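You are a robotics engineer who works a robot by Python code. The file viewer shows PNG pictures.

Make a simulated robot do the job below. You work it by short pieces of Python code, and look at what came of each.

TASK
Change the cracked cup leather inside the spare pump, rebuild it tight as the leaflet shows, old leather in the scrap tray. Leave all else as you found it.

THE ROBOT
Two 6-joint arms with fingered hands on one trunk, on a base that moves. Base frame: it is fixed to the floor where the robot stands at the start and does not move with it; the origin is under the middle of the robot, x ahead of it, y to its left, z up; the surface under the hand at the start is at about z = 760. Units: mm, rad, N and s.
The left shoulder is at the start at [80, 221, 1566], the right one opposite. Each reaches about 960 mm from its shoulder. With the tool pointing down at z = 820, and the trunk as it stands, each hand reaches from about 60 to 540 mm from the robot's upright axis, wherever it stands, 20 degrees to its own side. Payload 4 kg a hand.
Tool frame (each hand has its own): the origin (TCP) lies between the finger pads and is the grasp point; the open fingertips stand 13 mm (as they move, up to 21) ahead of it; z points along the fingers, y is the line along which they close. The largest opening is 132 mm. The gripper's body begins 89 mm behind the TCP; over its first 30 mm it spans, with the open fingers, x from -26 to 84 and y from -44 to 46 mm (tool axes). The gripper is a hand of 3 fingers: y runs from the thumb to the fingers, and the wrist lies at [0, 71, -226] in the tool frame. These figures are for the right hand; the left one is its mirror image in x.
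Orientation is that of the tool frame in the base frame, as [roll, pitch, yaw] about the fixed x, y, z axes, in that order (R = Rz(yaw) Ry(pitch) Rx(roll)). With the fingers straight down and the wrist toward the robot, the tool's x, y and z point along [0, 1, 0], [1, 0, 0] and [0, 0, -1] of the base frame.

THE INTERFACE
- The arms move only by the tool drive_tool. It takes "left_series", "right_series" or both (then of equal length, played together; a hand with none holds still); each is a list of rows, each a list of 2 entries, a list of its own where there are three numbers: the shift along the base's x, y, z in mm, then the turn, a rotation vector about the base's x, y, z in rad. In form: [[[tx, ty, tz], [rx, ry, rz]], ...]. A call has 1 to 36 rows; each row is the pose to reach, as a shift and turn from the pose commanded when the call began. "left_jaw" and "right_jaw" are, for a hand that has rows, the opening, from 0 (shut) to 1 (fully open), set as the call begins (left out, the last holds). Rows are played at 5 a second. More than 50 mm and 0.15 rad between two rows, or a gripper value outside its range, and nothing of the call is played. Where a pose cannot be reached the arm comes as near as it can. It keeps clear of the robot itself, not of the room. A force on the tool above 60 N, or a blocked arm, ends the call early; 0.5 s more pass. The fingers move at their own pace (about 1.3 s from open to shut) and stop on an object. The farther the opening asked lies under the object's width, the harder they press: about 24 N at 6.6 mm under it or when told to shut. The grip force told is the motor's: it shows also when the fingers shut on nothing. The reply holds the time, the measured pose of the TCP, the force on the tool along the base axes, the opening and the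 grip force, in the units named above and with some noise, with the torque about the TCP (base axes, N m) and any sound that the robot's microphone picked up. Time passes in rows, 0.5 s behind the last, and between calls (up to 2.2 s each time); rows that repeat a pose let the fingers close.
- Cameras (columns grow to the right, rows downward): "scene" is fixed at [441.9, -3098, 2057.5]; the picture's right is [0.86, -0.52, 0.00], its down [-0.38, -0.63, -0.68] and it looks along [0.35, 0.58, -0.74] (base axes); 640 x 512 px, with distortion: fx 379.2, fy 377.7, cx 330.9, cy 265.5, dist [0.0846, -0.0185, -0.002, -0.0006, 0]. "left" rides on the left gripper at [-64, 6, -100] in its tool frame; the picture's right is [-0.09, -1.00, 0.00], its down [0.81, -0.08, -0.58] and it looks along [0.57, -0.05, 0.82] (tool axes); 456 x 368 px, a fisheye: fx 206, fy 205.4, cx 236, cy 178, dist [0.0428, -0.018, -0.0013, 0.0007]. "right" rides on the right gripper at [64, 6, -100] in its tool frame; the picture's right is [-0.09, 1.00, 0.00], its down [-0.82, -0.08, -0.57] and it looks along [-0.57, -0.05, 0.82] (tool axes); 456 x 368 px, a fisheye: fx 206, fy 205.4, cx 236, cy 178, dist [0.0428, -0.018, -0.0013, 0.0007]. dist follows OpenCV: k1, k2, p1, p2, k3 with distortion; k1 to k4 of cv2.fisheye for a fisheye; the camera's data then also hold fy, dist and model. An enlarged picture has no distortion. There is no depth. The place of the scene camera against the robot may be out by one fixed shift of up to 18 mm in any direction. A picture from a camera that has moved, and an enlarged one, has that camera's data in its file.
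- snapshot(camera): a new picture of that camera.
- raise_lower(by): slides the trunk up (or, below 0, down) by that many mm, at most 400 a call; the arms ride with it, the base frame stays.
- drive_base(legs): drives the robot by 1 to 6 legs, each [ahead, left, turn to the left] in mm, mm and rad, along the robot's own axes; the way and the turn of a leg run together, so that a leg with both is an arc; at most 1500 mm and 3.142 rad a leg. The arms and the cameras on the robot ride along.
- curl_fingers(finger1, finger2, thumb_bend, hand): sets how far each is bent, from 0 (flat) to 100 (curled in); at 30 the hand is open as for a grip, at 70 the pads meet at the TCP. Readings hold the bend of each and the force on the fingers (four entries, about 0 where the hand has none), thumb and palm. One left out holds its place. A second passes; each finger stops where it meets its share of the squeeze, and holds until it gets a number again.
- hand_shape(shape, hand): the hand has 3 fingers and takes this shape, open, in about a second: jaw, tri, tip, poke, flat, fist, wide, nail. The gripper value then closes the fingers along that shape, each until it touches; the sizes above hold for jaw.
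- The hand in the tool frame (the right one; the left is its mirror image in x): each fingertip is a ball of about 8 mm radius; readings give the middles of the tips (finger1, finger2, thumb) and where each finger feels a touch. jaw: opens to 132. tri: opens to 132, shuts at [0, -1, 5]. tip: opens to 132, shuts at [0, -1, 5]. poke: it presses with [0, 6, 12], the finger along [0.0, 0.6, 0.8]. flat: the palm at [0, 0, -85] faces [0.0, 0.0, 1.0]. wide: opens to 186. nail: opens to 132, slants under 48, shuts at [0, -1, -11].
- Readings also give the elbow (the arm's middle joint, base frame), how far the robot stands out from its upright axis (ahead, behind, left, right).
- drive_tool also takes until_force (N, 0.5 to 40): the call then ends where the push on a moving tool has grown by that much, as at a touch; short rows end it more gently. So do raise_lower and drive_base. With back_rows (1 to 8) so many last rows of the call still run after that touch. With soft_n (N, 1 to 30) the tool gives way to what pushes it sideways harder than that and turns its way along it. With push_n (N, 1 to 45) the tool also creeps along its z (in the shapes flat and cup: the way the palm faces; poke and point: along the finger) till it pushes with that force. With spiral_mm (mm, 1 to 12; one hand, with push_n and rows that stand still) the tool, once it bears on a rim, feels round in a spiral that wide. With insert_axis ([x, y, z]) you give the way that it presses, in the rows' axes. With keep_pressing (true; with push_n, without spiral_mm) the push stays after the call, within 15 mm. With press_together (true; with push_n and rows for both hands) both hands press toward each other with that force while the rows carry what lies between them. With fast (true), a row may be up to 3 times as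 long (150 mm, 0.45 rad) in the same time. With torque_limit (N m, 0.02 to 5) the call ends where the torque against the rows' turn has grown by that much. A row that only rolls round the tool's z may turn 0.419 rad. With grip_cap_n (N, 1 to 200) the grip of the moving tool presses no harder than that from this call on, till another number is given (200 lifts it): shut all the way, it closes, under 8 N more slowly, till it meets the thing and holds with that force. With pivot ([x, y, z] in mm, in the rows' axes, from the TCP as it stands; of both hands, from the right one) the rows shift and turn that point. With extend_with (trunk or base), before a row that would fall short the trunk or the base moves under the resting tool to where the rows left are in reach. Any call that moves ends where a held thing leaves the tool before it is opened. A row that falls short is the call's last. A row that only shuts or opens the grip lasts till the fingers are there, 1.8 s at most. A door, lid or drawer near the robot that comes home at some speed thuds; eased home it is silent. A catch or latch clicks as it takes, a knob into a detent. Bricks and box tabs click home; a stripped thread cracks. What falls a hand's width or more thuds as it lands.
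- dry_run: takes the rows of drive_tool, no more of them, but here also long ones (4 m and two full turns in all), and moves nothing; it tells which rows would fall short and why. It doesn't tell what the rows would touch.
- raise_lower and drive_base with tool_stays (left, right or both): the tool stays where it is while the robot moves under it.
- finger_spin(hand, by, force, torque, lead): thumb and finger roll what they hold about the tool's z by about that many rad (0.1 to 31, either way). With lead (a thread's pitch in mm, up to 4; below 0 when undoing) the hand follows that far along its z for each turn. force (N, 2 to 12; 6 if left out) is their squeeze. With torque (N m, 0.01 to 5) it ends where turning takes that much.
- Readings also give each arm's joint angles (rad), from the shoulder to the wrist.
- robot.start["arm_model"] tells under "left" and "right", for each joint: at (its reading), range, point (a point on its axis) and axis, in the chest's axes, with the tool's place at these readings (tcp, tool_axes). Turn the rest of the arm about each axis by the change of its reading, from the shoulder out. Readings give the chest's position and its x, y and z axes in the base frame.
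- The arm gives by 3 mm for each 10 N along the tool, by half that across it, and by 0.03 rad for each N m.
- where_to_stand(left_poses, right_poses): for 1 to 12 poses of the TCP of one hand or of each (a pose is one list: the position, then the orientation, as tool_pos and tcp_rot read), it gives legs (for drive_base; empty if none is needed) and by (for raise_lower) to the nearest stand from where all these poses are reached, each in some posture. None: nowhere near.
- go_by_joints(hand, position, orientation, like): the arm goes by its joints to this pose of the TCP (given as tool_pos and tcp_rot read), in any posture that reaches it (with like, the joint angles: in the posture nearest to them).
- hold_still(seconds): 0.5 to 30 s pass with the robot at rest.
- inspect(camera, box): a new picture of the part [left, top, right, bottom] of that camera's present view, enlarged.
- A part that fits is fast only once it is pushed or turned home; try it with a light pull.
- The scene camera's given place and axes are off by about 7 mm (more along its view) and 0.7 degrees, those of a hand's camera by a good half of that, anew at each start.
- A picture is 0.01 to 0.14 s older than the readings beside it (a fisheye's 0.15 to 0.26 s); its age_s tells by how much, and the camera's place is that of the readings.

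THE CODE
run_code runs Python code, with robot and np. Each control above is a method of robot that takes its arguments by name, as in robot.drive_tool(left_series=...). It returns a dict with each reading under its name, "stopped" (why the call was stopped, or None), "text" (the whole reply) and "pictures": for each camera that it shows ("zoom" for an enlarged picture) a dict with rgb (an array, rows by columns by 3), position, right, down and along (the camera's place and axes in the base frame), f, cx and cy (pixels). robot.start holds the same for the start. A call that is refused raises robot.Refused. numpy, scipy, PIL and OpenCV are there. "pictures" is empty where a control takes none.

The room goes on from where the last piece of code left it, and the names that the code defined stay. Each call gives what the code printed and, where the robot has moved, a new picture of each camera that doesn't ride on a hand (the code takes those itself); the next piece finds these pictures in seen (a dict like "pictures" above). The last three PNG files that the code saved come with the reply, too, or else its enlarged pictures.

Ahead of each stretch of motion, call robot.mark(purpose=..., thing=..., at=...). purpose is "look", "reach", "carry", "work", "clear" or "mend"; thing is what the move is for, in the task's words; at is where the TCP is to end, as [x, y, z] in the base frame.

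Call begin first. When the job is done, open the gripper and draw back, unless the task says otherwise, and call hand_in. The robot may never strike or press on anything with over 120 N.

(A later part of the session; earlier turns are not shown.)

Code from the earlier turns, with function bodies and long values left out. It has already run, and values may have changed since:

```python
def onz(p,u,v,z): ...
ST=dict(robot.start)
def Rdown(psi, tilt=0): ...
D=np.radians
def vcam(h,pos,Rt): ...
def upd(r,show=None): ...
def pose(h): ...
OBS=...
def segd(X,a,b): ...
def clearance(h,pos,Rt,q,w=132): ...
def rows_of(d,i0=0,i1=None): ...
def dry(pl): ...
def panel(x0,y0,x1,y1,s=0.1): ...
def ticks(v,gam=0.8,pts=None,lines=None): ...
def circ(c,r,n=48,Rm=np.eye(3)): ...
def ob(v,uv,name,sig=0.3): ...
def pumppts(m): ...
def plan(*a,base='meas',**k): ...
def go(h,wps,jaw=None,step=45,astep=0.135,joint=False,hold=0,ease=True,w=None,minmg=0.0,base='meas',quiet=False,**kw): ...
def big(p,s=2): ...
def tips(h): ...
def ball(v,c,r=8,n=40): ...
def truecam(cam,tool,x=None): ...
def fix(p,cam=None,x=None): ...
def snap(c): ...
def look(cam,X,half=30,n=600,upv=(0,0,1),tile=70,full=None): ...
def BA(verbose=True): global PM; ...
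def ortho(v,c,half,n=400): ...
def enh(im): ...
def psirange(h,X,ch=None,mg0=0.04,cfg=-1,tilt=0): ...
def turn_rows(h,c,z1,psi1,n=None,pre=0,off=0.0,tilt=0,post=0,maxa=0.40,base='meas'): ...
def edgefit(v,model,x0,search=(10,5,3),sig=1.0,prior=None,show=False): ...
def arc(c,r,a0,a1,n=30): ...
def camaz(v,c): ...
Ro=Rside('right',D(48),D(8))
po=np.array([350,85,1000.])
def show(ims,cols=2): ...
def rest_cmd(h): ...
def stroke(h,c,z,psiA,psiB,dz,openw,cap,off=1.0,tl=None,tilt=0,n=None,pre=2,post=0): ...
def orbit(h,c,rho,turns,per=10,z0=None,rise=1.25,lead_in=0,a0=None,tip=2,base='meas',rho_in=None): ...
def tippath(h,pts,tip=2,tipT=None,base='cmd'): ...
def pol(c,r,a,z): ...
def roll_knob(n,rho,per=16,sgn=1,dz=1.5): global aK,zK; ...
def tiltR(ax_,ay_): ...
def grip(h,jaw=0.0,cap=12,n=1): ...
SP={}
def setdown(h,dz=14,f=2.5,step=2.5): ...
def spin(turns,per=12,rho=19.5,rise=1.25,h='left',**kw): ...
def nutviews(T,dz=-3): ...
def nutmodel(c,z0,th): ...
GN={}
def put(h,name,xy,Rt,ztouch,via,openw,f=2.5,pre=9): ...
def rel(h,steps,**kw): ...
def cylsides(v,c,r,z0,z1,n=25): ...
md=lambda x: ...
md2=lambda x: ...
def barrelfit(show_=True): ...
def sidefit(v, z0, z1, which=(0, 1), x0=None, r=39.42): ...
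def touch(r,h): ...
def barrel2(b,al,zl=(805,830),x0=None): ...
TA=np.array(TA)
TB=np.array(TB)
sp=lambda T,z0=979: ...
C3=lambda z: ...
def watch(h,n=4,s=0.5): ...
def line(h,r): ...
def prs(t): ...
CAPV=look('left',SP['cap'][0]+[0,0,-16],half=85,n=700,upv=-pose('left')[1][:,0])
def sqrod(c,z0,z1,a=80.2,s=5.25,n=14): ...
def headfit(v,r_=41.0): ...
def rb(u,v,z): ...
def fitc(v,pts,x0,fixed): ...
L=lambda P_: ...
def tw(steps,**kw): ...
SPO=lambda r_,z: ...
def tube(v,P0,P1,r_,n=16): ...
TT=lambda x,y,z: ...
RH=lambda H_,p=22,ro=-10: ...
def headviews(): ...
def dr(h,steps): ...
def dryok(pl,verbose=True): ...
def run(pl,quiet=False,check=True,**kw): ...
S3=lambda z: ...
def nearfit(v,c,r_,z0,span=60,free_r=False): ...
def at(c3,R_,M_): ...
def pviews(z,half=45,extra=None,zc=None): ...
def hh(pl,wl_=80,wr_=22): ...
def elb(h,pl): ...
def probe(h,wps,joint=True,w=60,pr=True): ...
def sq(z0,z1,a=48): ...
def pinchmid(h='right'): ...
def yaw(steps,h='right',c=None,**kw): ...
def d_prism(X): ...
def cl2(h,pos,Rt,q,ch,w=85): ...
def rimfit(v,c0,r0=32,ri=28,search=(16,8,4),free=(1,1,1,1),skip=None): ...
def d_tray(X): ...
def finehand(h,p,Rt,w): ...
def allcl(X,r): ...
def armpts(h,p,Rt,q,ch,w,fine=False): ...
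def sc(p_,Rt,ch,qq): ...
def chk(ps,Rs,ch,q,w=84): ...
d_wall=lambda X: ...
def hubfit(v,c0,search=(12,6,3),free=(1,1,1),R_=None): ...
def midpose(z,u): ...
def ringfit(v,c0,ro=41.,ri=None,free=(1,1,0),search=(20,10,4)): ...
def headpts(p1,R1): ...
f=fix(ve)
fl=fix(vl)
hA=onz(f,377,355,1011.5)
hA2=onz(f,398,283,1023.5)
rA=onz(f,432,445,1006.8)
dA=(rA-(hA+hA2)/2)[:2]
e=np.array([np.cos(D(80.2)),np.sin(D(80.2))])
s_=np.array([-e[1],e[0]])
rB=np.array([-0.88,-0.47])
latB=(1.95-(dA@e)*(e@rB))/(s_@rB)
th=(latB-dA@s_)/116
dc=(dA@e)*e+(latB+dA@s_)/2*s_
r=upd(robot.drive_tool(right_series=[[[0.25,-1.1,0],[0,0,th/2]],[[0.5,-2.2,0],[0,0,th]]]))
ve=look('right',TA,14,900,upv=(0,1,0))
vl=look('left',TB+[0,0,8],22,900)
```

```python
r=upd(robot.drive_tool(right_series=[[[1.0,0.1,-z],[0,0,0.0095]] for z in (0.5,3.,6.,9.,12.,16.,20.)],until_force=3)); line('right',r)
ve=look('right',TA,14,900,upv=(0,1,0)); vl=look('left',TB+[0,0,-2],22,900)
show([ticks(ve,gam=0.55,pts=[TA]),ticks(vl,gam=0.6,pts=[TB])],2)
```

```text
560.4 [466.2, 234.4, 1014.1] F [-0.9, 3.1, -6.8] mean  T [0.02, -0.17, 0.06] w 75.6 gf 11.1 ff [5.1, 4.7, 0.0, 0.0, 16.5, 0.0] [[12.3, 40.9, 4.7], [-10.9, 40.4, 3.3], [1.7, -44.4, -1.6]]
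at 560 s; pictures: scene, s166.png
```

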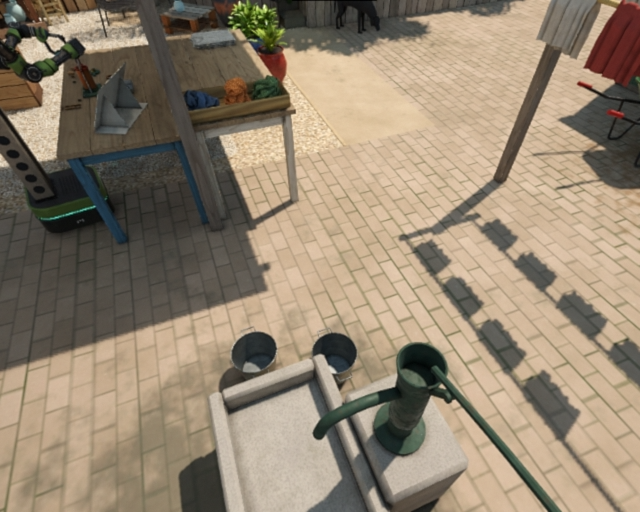

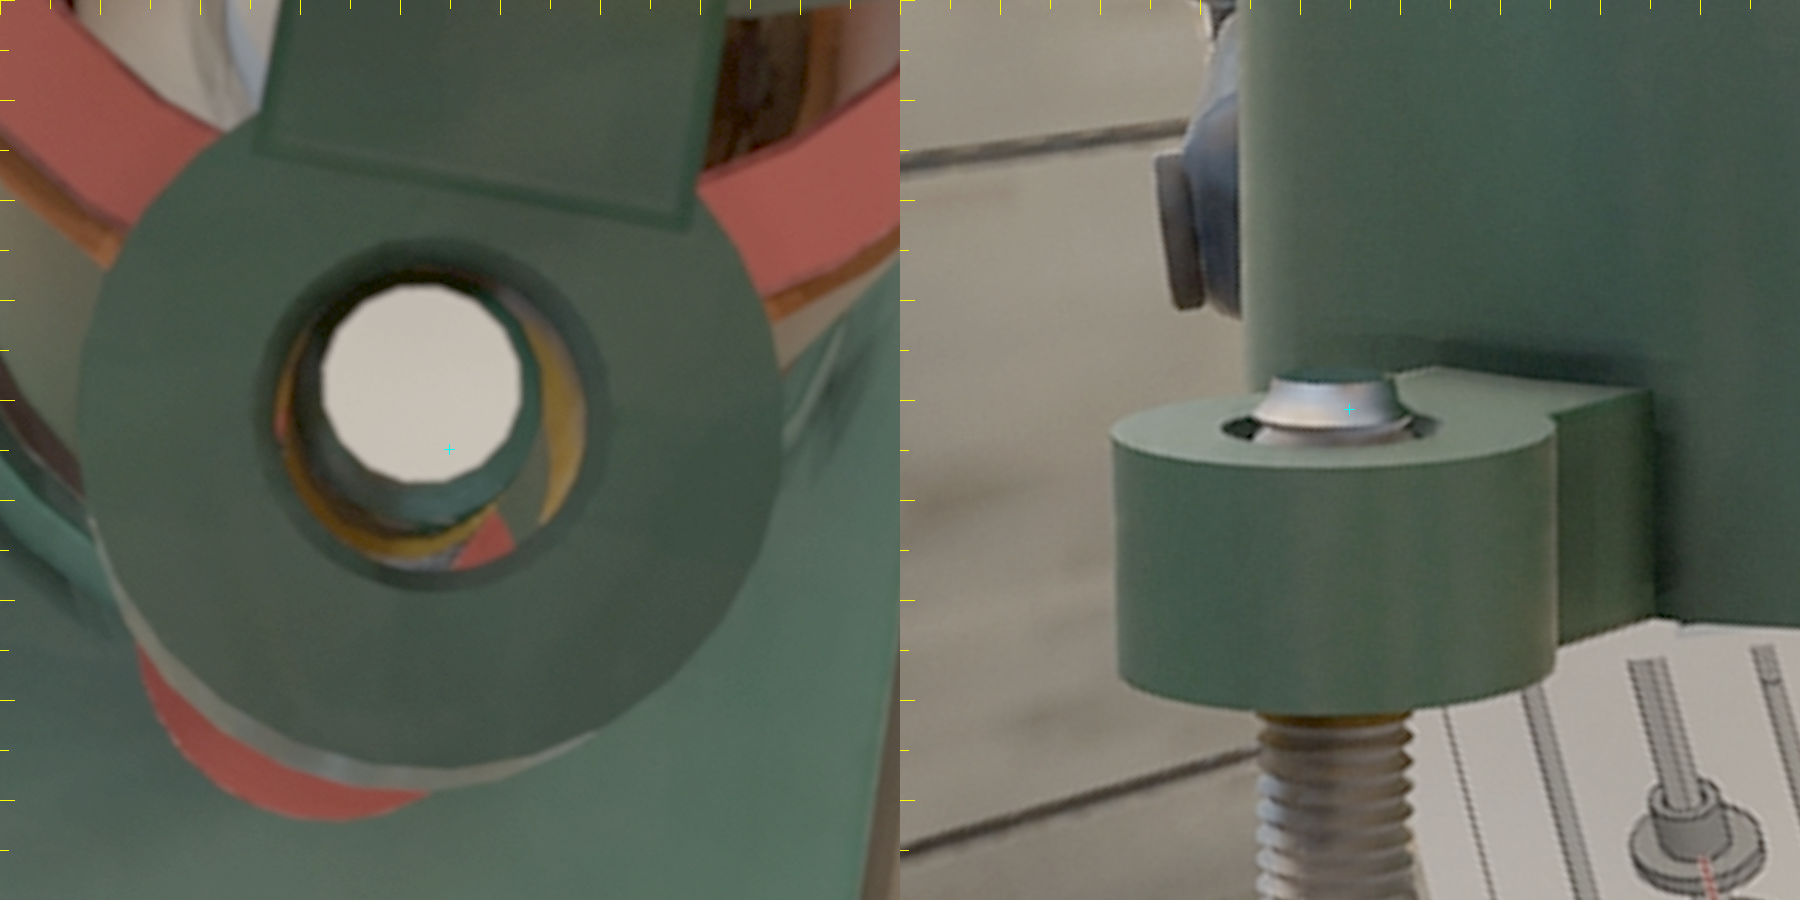

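```python
zs=list(np.linspace(5,80,16))
r=upd(robot.drive_tool(right_series=[[[-0.2,0.9,-float(z)],[0,0,0]] for z in zs],until_force=6)); line('right',r)
va=look('left',C3(935),65,900); vb=look('right',C3(940),75,900)
show([ticks(va),ticks(vb)],2)
```

```text
564.3 [467.4, 234.4, 939.9] F [-0.1, 1.9, -8.3] mean  T [-0.02, -0.15, 0.1] w 69.1 gf 10.5 ff [4.9, 4.4, 0.0, 0.0, 12.7, 0.1] [[11.4, 40.3, 4.9], [-10.5, 39.4, 5.1], [1.4, -41.9, 0.1]] stopped in row 16 (right hand): the force on the tool changed by as much as was asked; the commanded pose now lies on the row's line, as far along as the tool got
at 564 s; pictures: scene, s167.png
```

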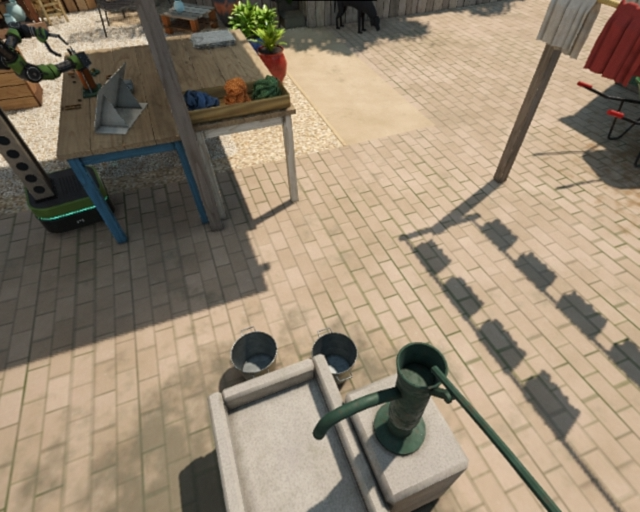

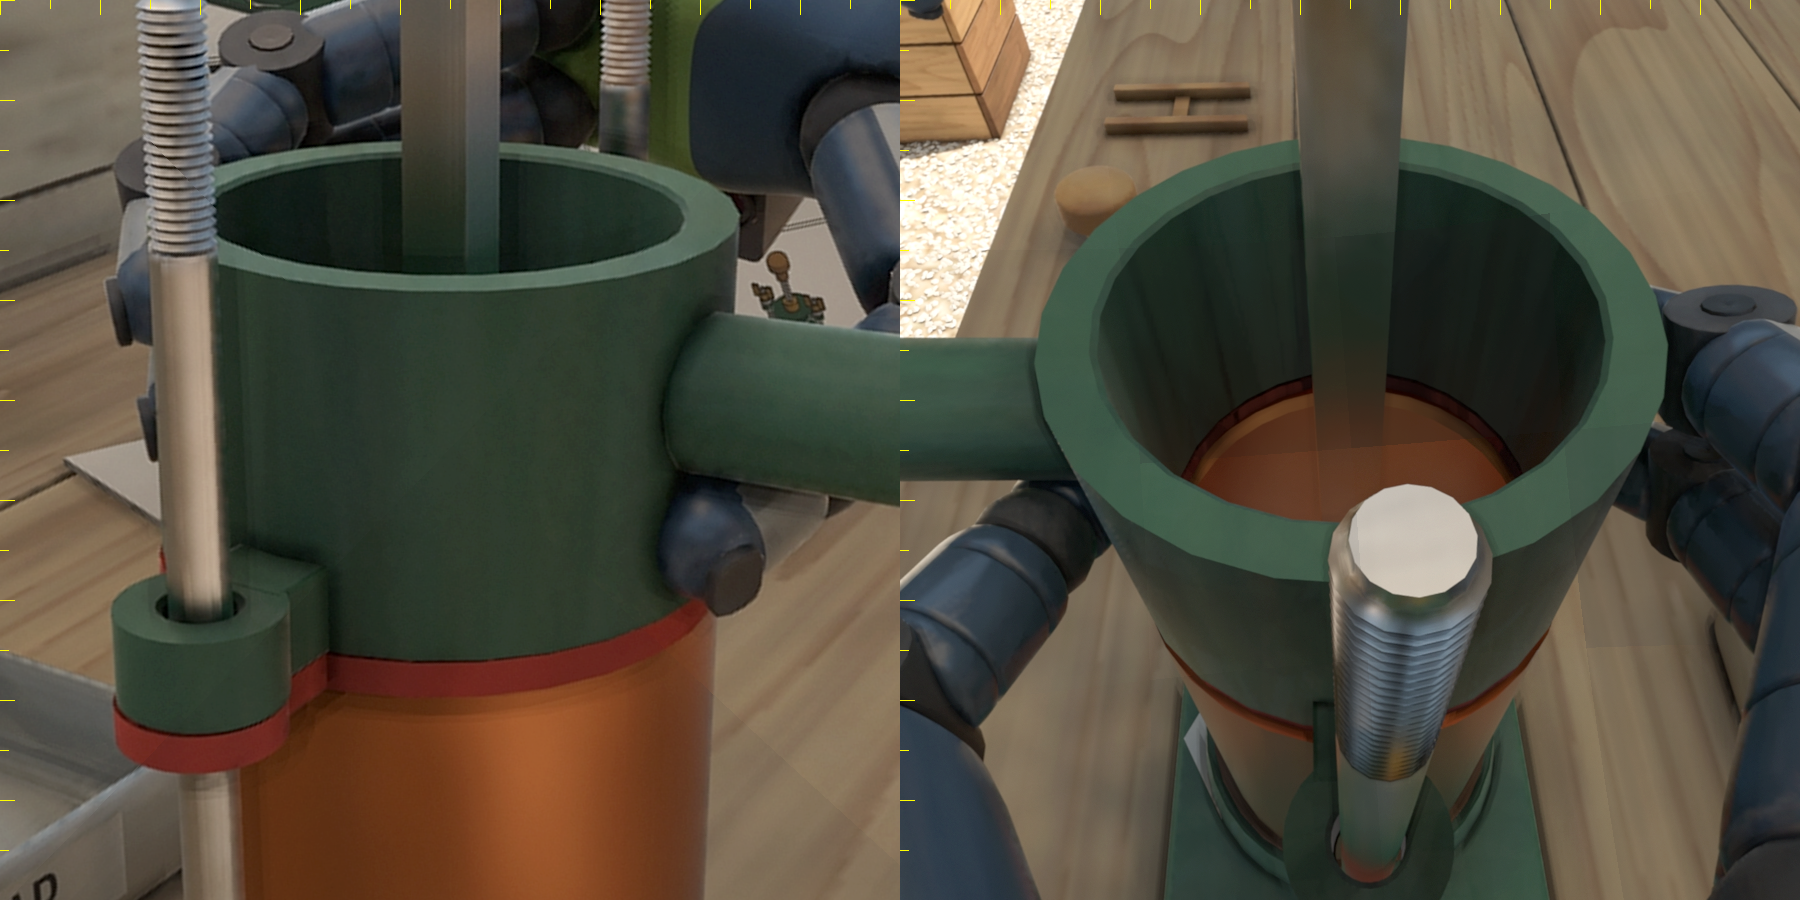

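```python
robot.mark(purpose='clear',thing='head',at=[450,160,950])
r=upd(robot.drive_tool(right_series=[[[0,0.3,-1.5],[0,0,0]]]*2)); line('right',r)
r=upd(robot.drive_tool(right_series=[[[0,0,0],[0,0,0]]],right_jaw=94/132,grip_cap_n=200)); line('right',r)
print(po,Ro); print({k:(v[0],np.degrees(np.arctan2(v[1][1,1],v[1][0,1])).round(1)) for k,v in SP.items()}); print({k:(v[0],np.degrees(np.arctan2(v[1][1,1],v[1][0,1])).round(1)) for k,v in GN.items()})
print(type(CAPV), CAPV.keys() if hasattr(CAPV,'keys') else len(CAPV))
va=look('left',C3(935),65,900)
show([ticks(va),ticks(CAPV) if 'rgb' in CAPV else ticks(va)],2)
```

```text
565.3 [467.1, 234.8, 940.0] F [1.1, 0.3, -6.4] mean  T [0.0, -0.16, 0.05] w 69.3 gf 6.4 ff [4.5, 3.8, 0.1, 0.0, 11.2, 0.1] [[12.3, 41.3, 4.5], [-10.2, 39.8, 4.2], [1.7, -41.7, -0.1]]  
566.7 [466.9, 234.6, 939.6] F [-0.3, -0.1, 0.5] mean [0.45, 0.15, -2.63] T [0.02, 0.01, 0.04] w 94.0 gf 0.1 ff [0.0, 0.1, 0.0, 0.0, 0.1, 0.0]   
[ 350.   85. 1000.] [[ 0.09  0.74  0.66]
 [ 0.1  -0.67  0.74]
 [ 0.99  0.   -0.14]]
{'knob': (array([393. , 541.7, 791.2]), np.float64(164.8)), 'left wing nut': (array([466.4, 457.3, 774.8]), np.float64(164.9)), 'right wing nut': (array([455.9, 397.1, 775.1]), np.float64(165.1)), 'left spacer': (array([385.6, 439.7, 774.4]), np.float64(159.6)), 'right spacer': (array([364.6, 122.3, 773.5]), np.float64(-54.6)), 'cap': (array([540.6, 555.8, 784.2]), np.float64(150.0)), 'head': (array([ 393.3, -109.4,  778.9]), np.float64(-66.7)), 'piston': (array([451.2,  51.2, 950.2]), np.float64(-44.8)), 'follower': (array([543.9,   4.5, 787.7]), np.float64(-54.7))}
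{'B': (array([ 480.1,  288.9, 1006. ]), np.float64(141.9)), 'A': (array([ 458.6,  175.9, 1006.2]), np.float64(141.9)), 'cap': (array([468.4, 232.1, 995.2]), np.float64(150.0)), 'spA': (array([455.6, 180.5, 989.8]), np.float64(-48.1)), 'piston': (array([ 466.1,  230. , 1008.4]), np.float64(-9.5)), 'head': (array([466.8, 233. , 938.3]), np.float64(-9.7)), 'follower': (array([454.5,  55. , 804.8]), np.float64(-80.8))}
<class 'dict'> dict_keys(['rgb', 'position', 'right', 'down', 'along', 'f', 'cx', 'cy', 'cam', 'srcR', 'tool'])
at 567 s; pictures: scene, s168.png
```

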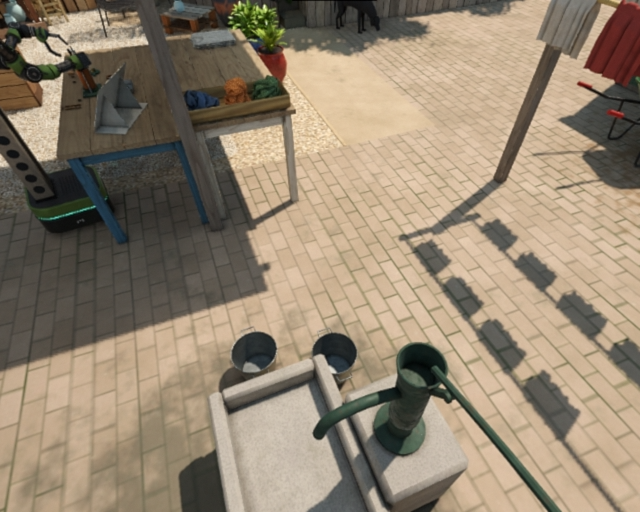

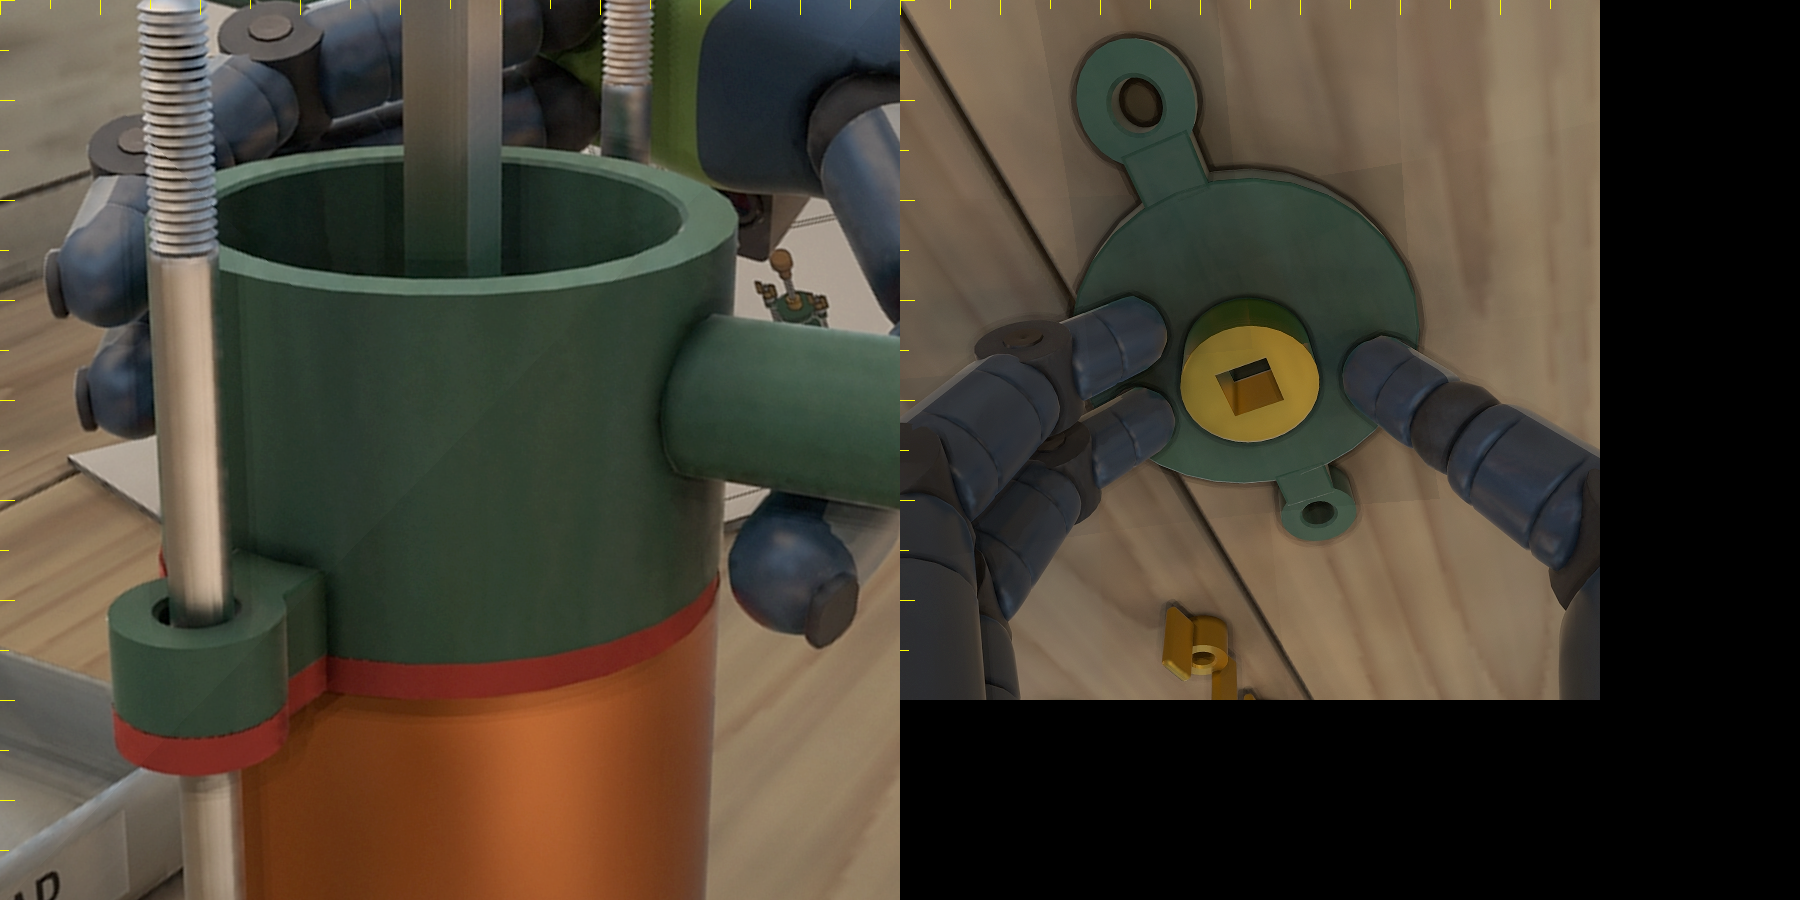

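```python
OBS['pump']=(C3(760),C3(930),42); OBS['spout']=(SPO(40,949),SPO(100,940),14)
p_,R_=pose('right'); h76=np.array([np.cos(D(78)),np.sin(D(78)),0])
wpR=[(p_-h76*98+[0,0,6],R_,30),(po,Ro)]
R150=Rdown(D(150)); pc=SP['cap'][0]
wpL=[(np.array([500,520,900.]),R150,50),(pc+[0,0,26],R150)]
plr,ok1=probe('right',wpR,joint=False,w=94); pll,ok2=probe('left',wpL,joint=False,w=60); assert ok1 and ok2
robot.mark(purpose='reach',thing='cap',at=list(pc))
plb=plan(left=wpL,right=wpR,w=80,step=36)
r=run(plb,left_jaw=40/132)
vc=look('left',[pc[0]-2,pc[1]+1,780],60,900)
show([ticks(vc),ticks(CAPV)],2)
```

```text
ok 8 {'pump': 8, 'rod': 37, 'rodA': 18, 'rodB': 67, 'knob': 322, 'head': 272, 'piston': 180, 'spout': 4, 'table': 162, 'leaflet': 155} 0.28
  ok 9 {'pump': 150, 'rod': 175, 'rodA': 227, 'rodB': 115, 'knob': 80, 'head': 513, 'piston': 409, 'spout': 151, 'table': 36, 'leaflet': 514} 0.46
left rows 10 min margin 0.45@5 max dq 0.17 q [ 0.75  0.5   0.    0.96  0.69 -1.29  1.73] {'table': 36}
right rows 10 min margin 0.26@2 max dq 0.14 q [-0.49 -0.48  0.    2.04  1.45 -1.06  0.14] {'pump': -1, 'rod': 29, 'rodA': 10, 'rodB': 57, 'spout': -2}
left t 569.9 pos [539.4 558.4 810.2] rpy [ 180.     0.1 -120.1] F [-0.5, 1.0, 0.2] T [-0.01, -0.04, -0.01] w 39.9 gf 0.0 ff [0.1, 0.1, 0.0, 0.0, 0.0, 0.1] | stopped: None
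   ["left joints allow a turn about the tool's z of: [0.873, -1.047]", "right joints allow a turn about the tool's z of: [1.222, -4.538]", 'stops so far: 2, the hardest at 91 N']
right t 569.9 pos [351.3  84.5 998.4] rpy [-180.   -82.    47.7] F [0.4, -0.8, -0.4] T [0.01, -0.02, 0.01] w 94.1 gf 0.0 ff [0.0, 0.0, 0.0, 0.0, 0.1, 0.0] | stopped: None
   ["left joints allow a turn about the tool's z of: [0.873, -1.047]", "right joints allow a turn about the tool's z of: [1.222, -4.538]", 'stops so far: 2, the hardest at 91 N']
at 570 s; pictures: scene, s169.png
```

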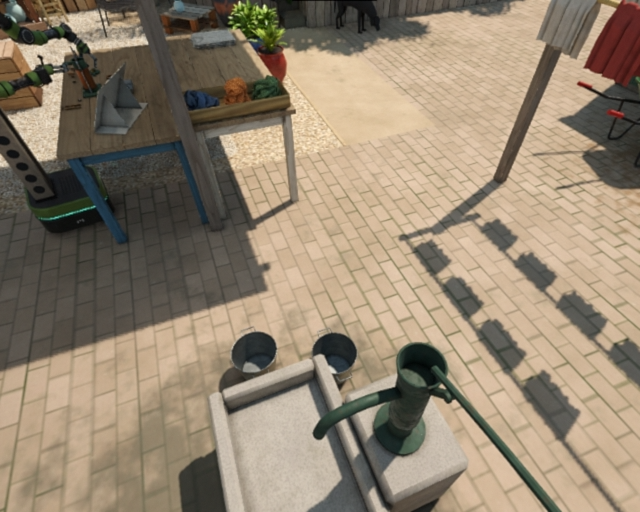

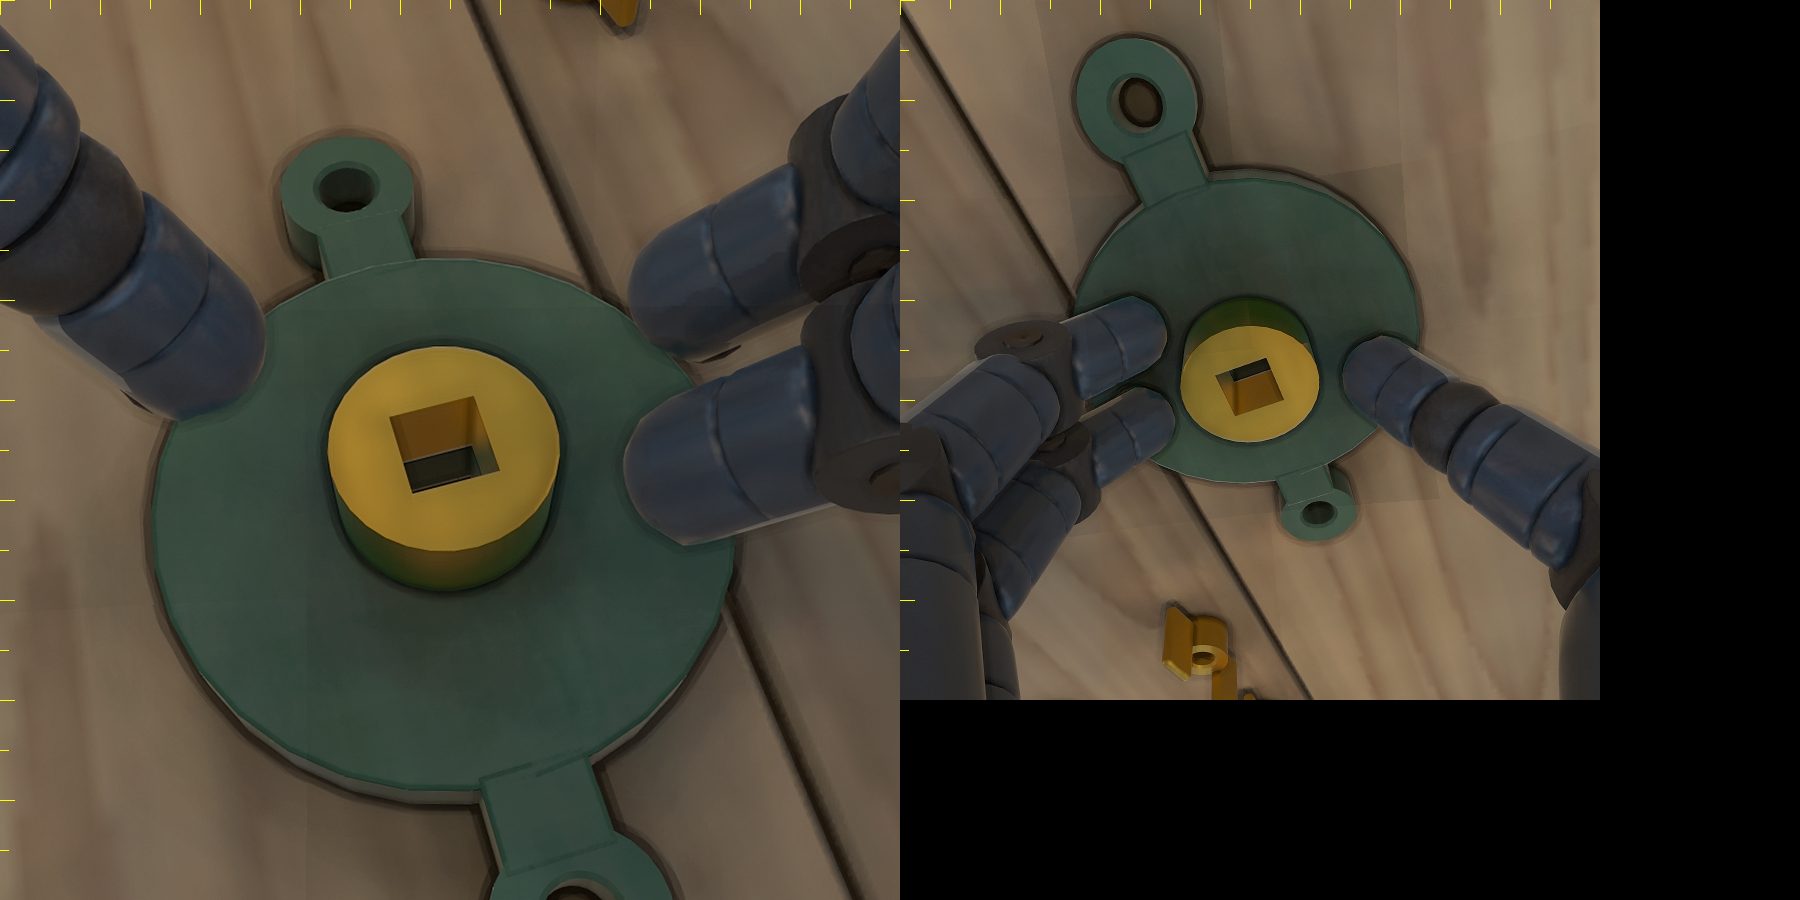

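```python
f=fix(vc); c=(onz(f,444,346,785)+onz(f,444,551,785))/2; xb,e=ringfit(vc,c,14.,search=(8,4,3),free=(1,1,0))
t_=np.linspace(0,2*np.pi,60,endpoint=False)
def circfit(v,c0,r0,search=(8,4,3),fz=False):
    return edgefit(v,lambda x:[np.c_[x[0]+x[3]*np.cos(t_),x[1]+x[3]*np.sin(t_),x[2]+0*t_]],[*c0,r0],search=search,prior=[100,100,100 if fz else 1e-3,1e-3 if fz else 100])
xb,e=circfit(vc,c,14.); print(c,xb,e)
f0=fix(CAPV); c0=(onz(f0,350,326,785)+onz(f0,350,442,785))/2; xb0,e=circfit(CAPV,c0,14.); print(xb0,e,CAPV['tool'][0],CAPV['tool'][1].T@(xb0[:3]-CAPV['tool'][0]))
eA=onz(f,347,186,770); print(eA,np.degrees(np.arctan2(*(xb[:3]-eA)[1::-1])),np.linalg.norm((xb[:3]-eA)[:2]))
sqc=[onz(f,u,w_,785) for u,w_ in ((390,417),(474,396),(500,470),(412,493))]; print([ (np.linalg.norm(sqc[i]-sqc[i-1]).round(1),np.degrees(np.arctan2(*(sqc[i]-sqc[i-1])[1::-1])).round(1)) for i in range(4)])
print(tips('left'))
```

```text
[539.99 558.07 785.  ] [540.05 558.   785.    14.88] 0.21156857178092572
[540.1  556.33 785.    14.94] 0.15674688958440514 [540.9 555.  784.7] [-0.75  1.36 -0.3 ]
[530.3  500.18 770.  ] 80.42726723400564 58.63652754433104
[(np.float64(11.4), np.float64(-100.1)), (np.float64(11.4), np.float64(170.5)), (np.float64(11.4), np.float64(80.7)), (np.float64(11.6), np.float64(-9.4))]
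[[521.01 582.5  805.63]
 [509.   561.61 805.5 ]
 [564.56 543.79 805.98]]
at 570 s; pictures: none, as the robot has not moved
```

```python
pgc=np.array([541.3,557.2,784.2])
r=go('left',[(pgc+[0,0,10],R150,4),(pgc,R150)],step=10,hold=1)
vc=look('left',[540,558,783],40,800); xb,e=circfit(vc,[540.05,558,785],14.9,search=(20,8,3)); p_,R_=pose('left'); print(xb,e,R_.T@(xb[:3]-p_))
show([ticks(vc,lines=[circ(xb[:3],xb[3])])],1)
```

```text
left rows 5 min margin 0.73@0 max dq 0.06 q [ 0.75  0.54  0.    0.82  0.71 -1.21  1.66] {'table': 10}
left t 571.1 pos [541.2 556.3 785.1] rpy [ 180.     0.1 -120.1] F [0.2, -0.3, -0.1] T [0.01, -0.01, 0.01] w 39.9 gf 0.1 ff [0.1, 0.0, 0.0, 0.1, 0.1, 0.0] | stopped: None
   ["left joints allow a turn about the tool's z of: [0.698, -1.047]", 'stops so far: 2, the hardest at 91 N']
[540.77 558.72 785.    14.54] 0.22535887197020826 [-1.88  1.59  0.1 ]
at 571 s; pictures: scene, s170.png
```

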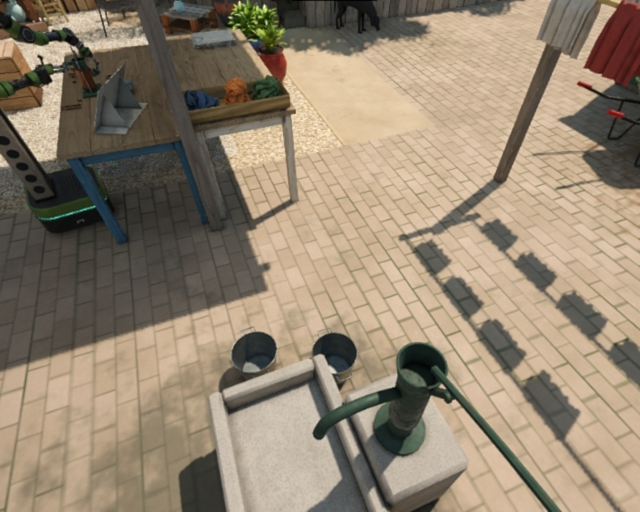

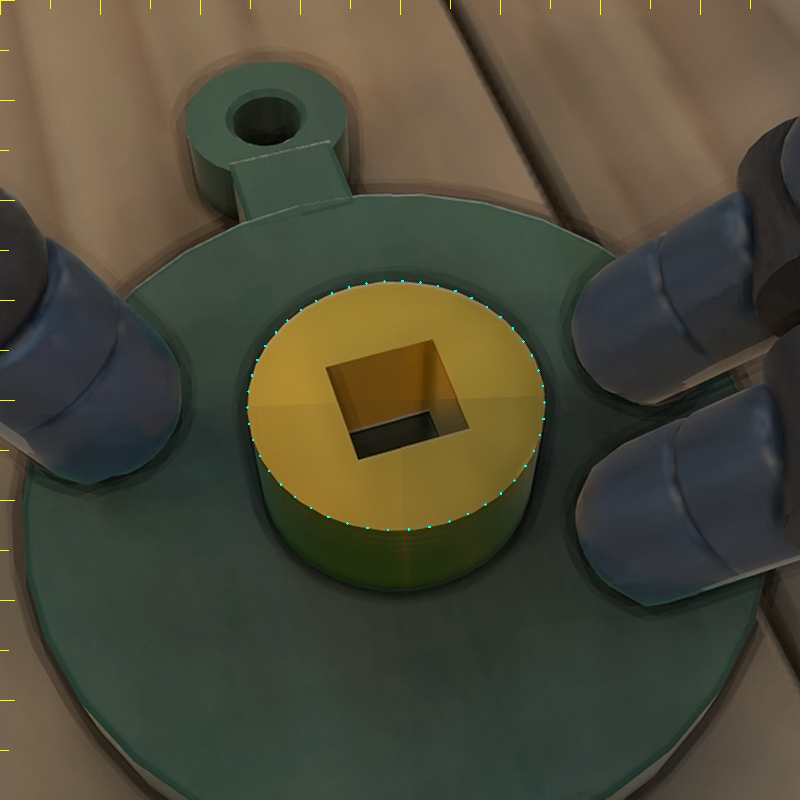

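```python
r=upd(robot.drive_tool(left_series=[[[0.2,0.4,-1.8],[0,0,0]]]*4,left_jaw=19/132,grip_cap_n=16)); line('left',r)
robot.mark(purpose='carry',thing='cap',at=list(GN['cap'][0]))
if ST['left_finger forces'][4]<10: r=upd(robot.drive_tool(left_series=[[[0,0,0],[0,0,0]]]*2)); line('left',r)
r=upd(robot.drive_tool(left_series=[[[0,0,z],[0,0,0]] for z in (5.,14.,26.)])); line('left',r)
p_,R_=pose('left'); vc=look('left',p_+[0,0,-8],65,900); xb,e=circfit(vc,p_+R_@[-0.5,1.5,-1],14.9,search=(20,8,3),fz=True); print(xb,e,R_.T@(xb[:3]-p_))
show([ticks(vc,lines=[circ(xb[:3],xb[3]),circ(xb[:3]-[0,0,15],41,90)])],1)
```

```text
572.5 [540.9, 555.4, 782.3] F [0.0, -0.1, 0.0] mean [0.02, -0.25, 0.5] T [0.02, 0.05, 0.02] w 28.5 gf 15.7 ff [5.9, 5.5, 0.1, 0.1, 11.8, 0.0] [[-8.5, 15.6, 5.1], [7.8, 15.5, 3.9], [1.0, -13.0, 2.3]]  
573.6 [541.0, 558.2, 809.9] F [-0.2, -0.6, -4.6] mean  T [0.01, 0.01, 0.01] w 27.9 gf 15.9 ff [5.5, 5.3, 0.0, 0.1, 10.8, 0.0] [[-8.6, 14.4, 3.9], [7.4, 15.5, 3.3], [0.8, -11.7, 2.1]]  
[539.34 559.92 811.36  14.9 ] 0.4083983601420998 [-0.65  2.3  -1.46]
at 574 s; pictures: scene, s171.png
```

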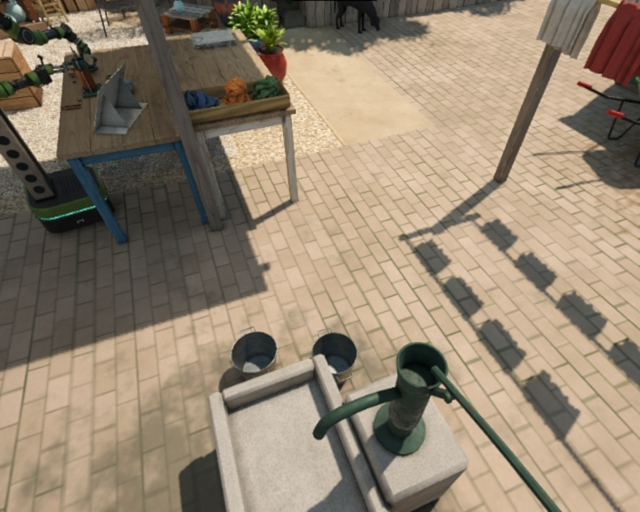

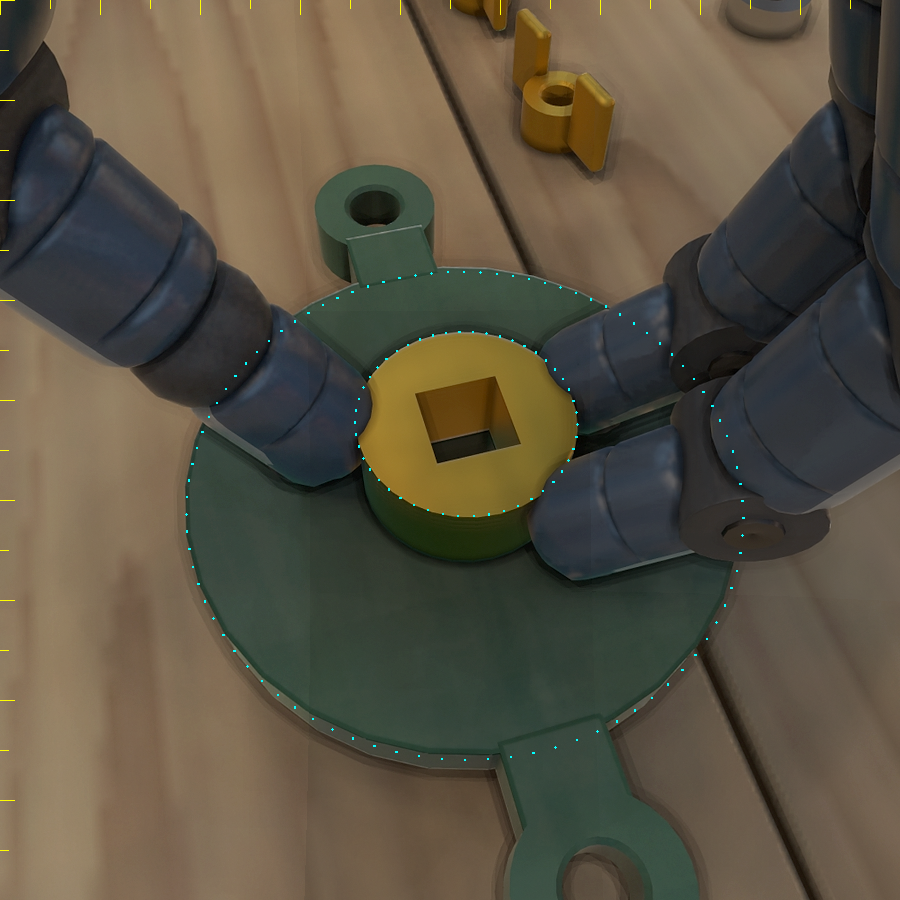

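```python
CT=R_.T@(xb[:3]-p_)
vr=look('right',C3(1030),75,900); show([ticks(vr,pts=[C3(1051.3),C3(1037.5),TA,TB])],1)
pt=at(C3(1083),R150,CT); print(pt)
wp=[(np.array([535,550,905.]),R150,50),(np.array([444,370,1088.]),R150,50),(pt+[0,6,7],R150,5),(pt,R150)]
pl,ok=probe('left',wp,joint=False,w=28); print(min(hh(pl,28,94)))
pl=plan(left=wp,step=10,w=28,verbose=False); e=np.array([np.cos(D(80.2)),np.sin(D(80.2)),0])
Xs=np.concatenate([[p1+R1@CT-[0,0,25]+d_ for d_ in [e*69,-e*69]+[41*np.array([np.cos(t),np.sin(t),0]) for t in np.linspace(0,6.28,12)]] for p1,R1 in zip(pl['left']['P'],pl['left']['R'])])
print({k:round((segd(Xs,a_,b_)-rr).min()) for k,(a_,b_,rr) in OBS.items() if k in('rod','rodA','rodB','pump','spout')})
```

```text
[ 468.53  232.18 1081.54]
  ok 13 {'pump': 97, 'rod': 18, 'rodA': 75, 'rodB': 67, 'knob': 101, 'head': 486, 'piston': 350, 'spout': 106, 'table': 59, 'leaflet': 373} 0.03
168
{'pump': 92, 'rod': 11, 'rodA': 48, 'rodB': 48, 'spout': 95}
at 574 s; pictures: scene, s172.png
```

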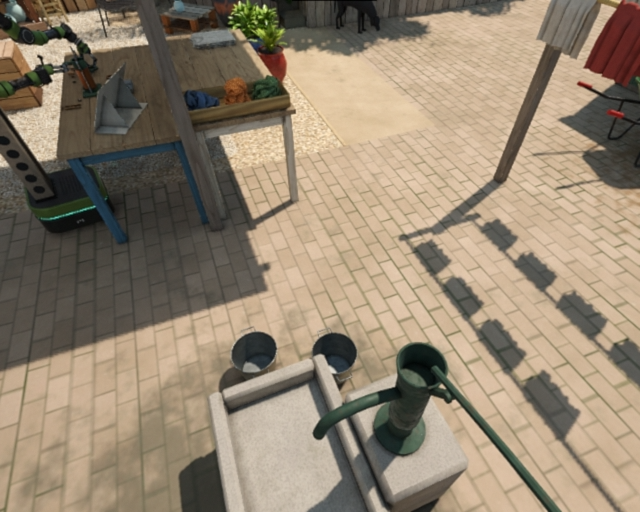

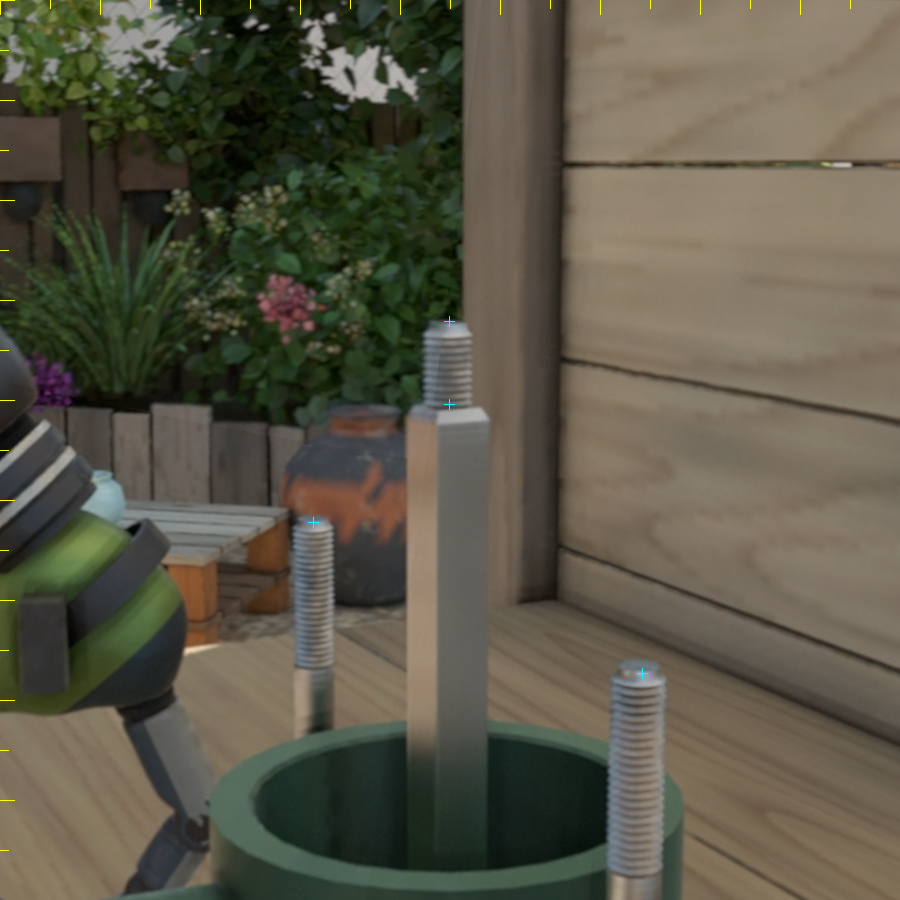

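```python
r=go('left',wp,step=34); line('left',r)
p_,R_=pose('left')
vr=look('right',C3(1045),75,900); vc=look('left',p_+[0,0,-20],70,900)
show([ticks(vr,pts=[C3(1051.3),TA,TB]),ticks(vc,pts=[C3(1051.3),TA,TB])],2)
```

```text
left rows 16 min margin 0.03@11 max dq 0.14 q [ 0.15  0.16  0.    2.33  0.43 -1.88  2.74] {'rod': 18, 'table': 54}
left t 577.3 pos [ 468.8  229.7 1082. ] rpy [ 180.     0.  -119.7] F [0.3, -0.3, -5.5] T [-0.02, -0.04, -0.04] w 27.2 gf 15.8 ff [6.5, 6.2, 0.0, 0.1, 11.2, 0.1] | stopped: None
   ["left joints allow a turn about the tool's z of: [0.349, -0.349]", 'stops so far: 2, the hardest at 91 N']
577.3 [468.8, 229.7, 1082.0] F [0.3, -0.3, -5.5] mean  T [-0.02, -0.04, -0.04] w 27.2 gf 15.8 ff [6.5, 6.2, 0.0, 0.1, 11.2, 0.1] [[-7.9, 14.2, 4.2], [8.8, 14.7, 3.9], [0.0, -12.0, 1.8]]
at 577 s; pictures: scene, s173.png
```

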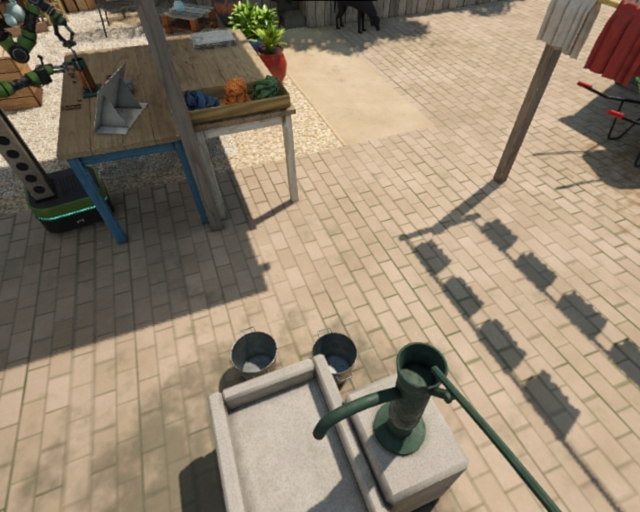

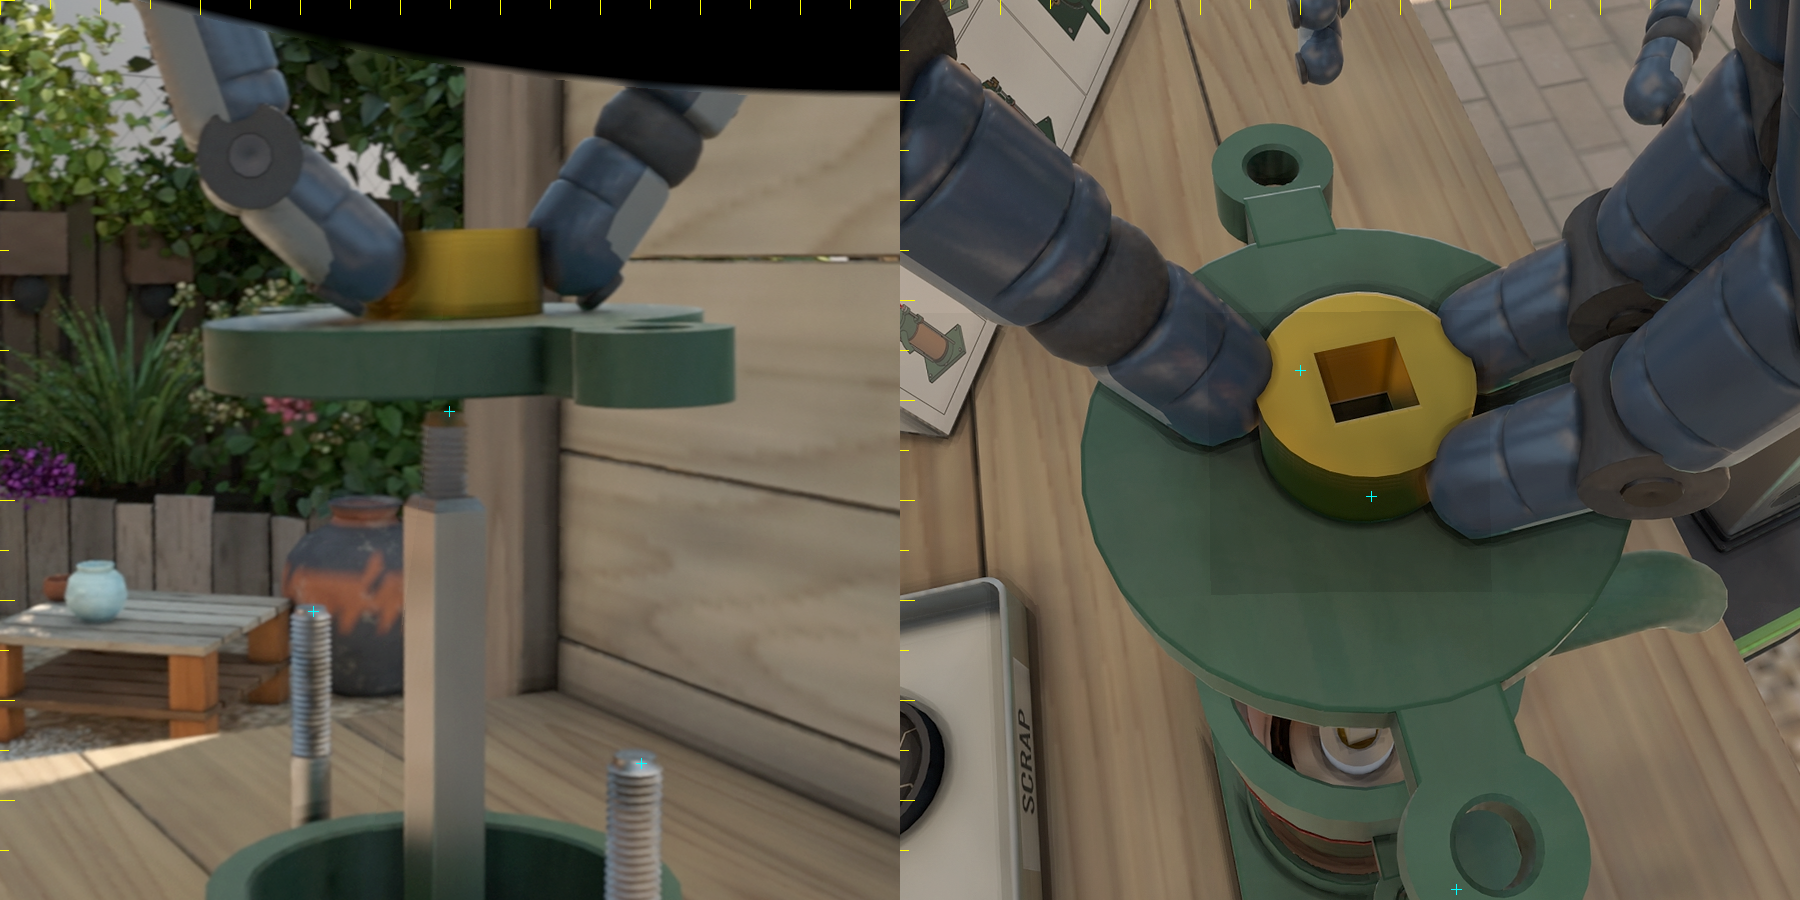

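```python
v=look('left',C3(930)+[0,25,0],60,900); 
show([ticks(v,gam=0.6,lines=[circ(C3(969),41,120),circ(C3(969),33.5,120),circ(C3(858.3),14.15),circ(TB*[1,1,0]+[0,0,932.5],11.5)])],1)
```

```text
at 577 s; pictures: s174.png
```

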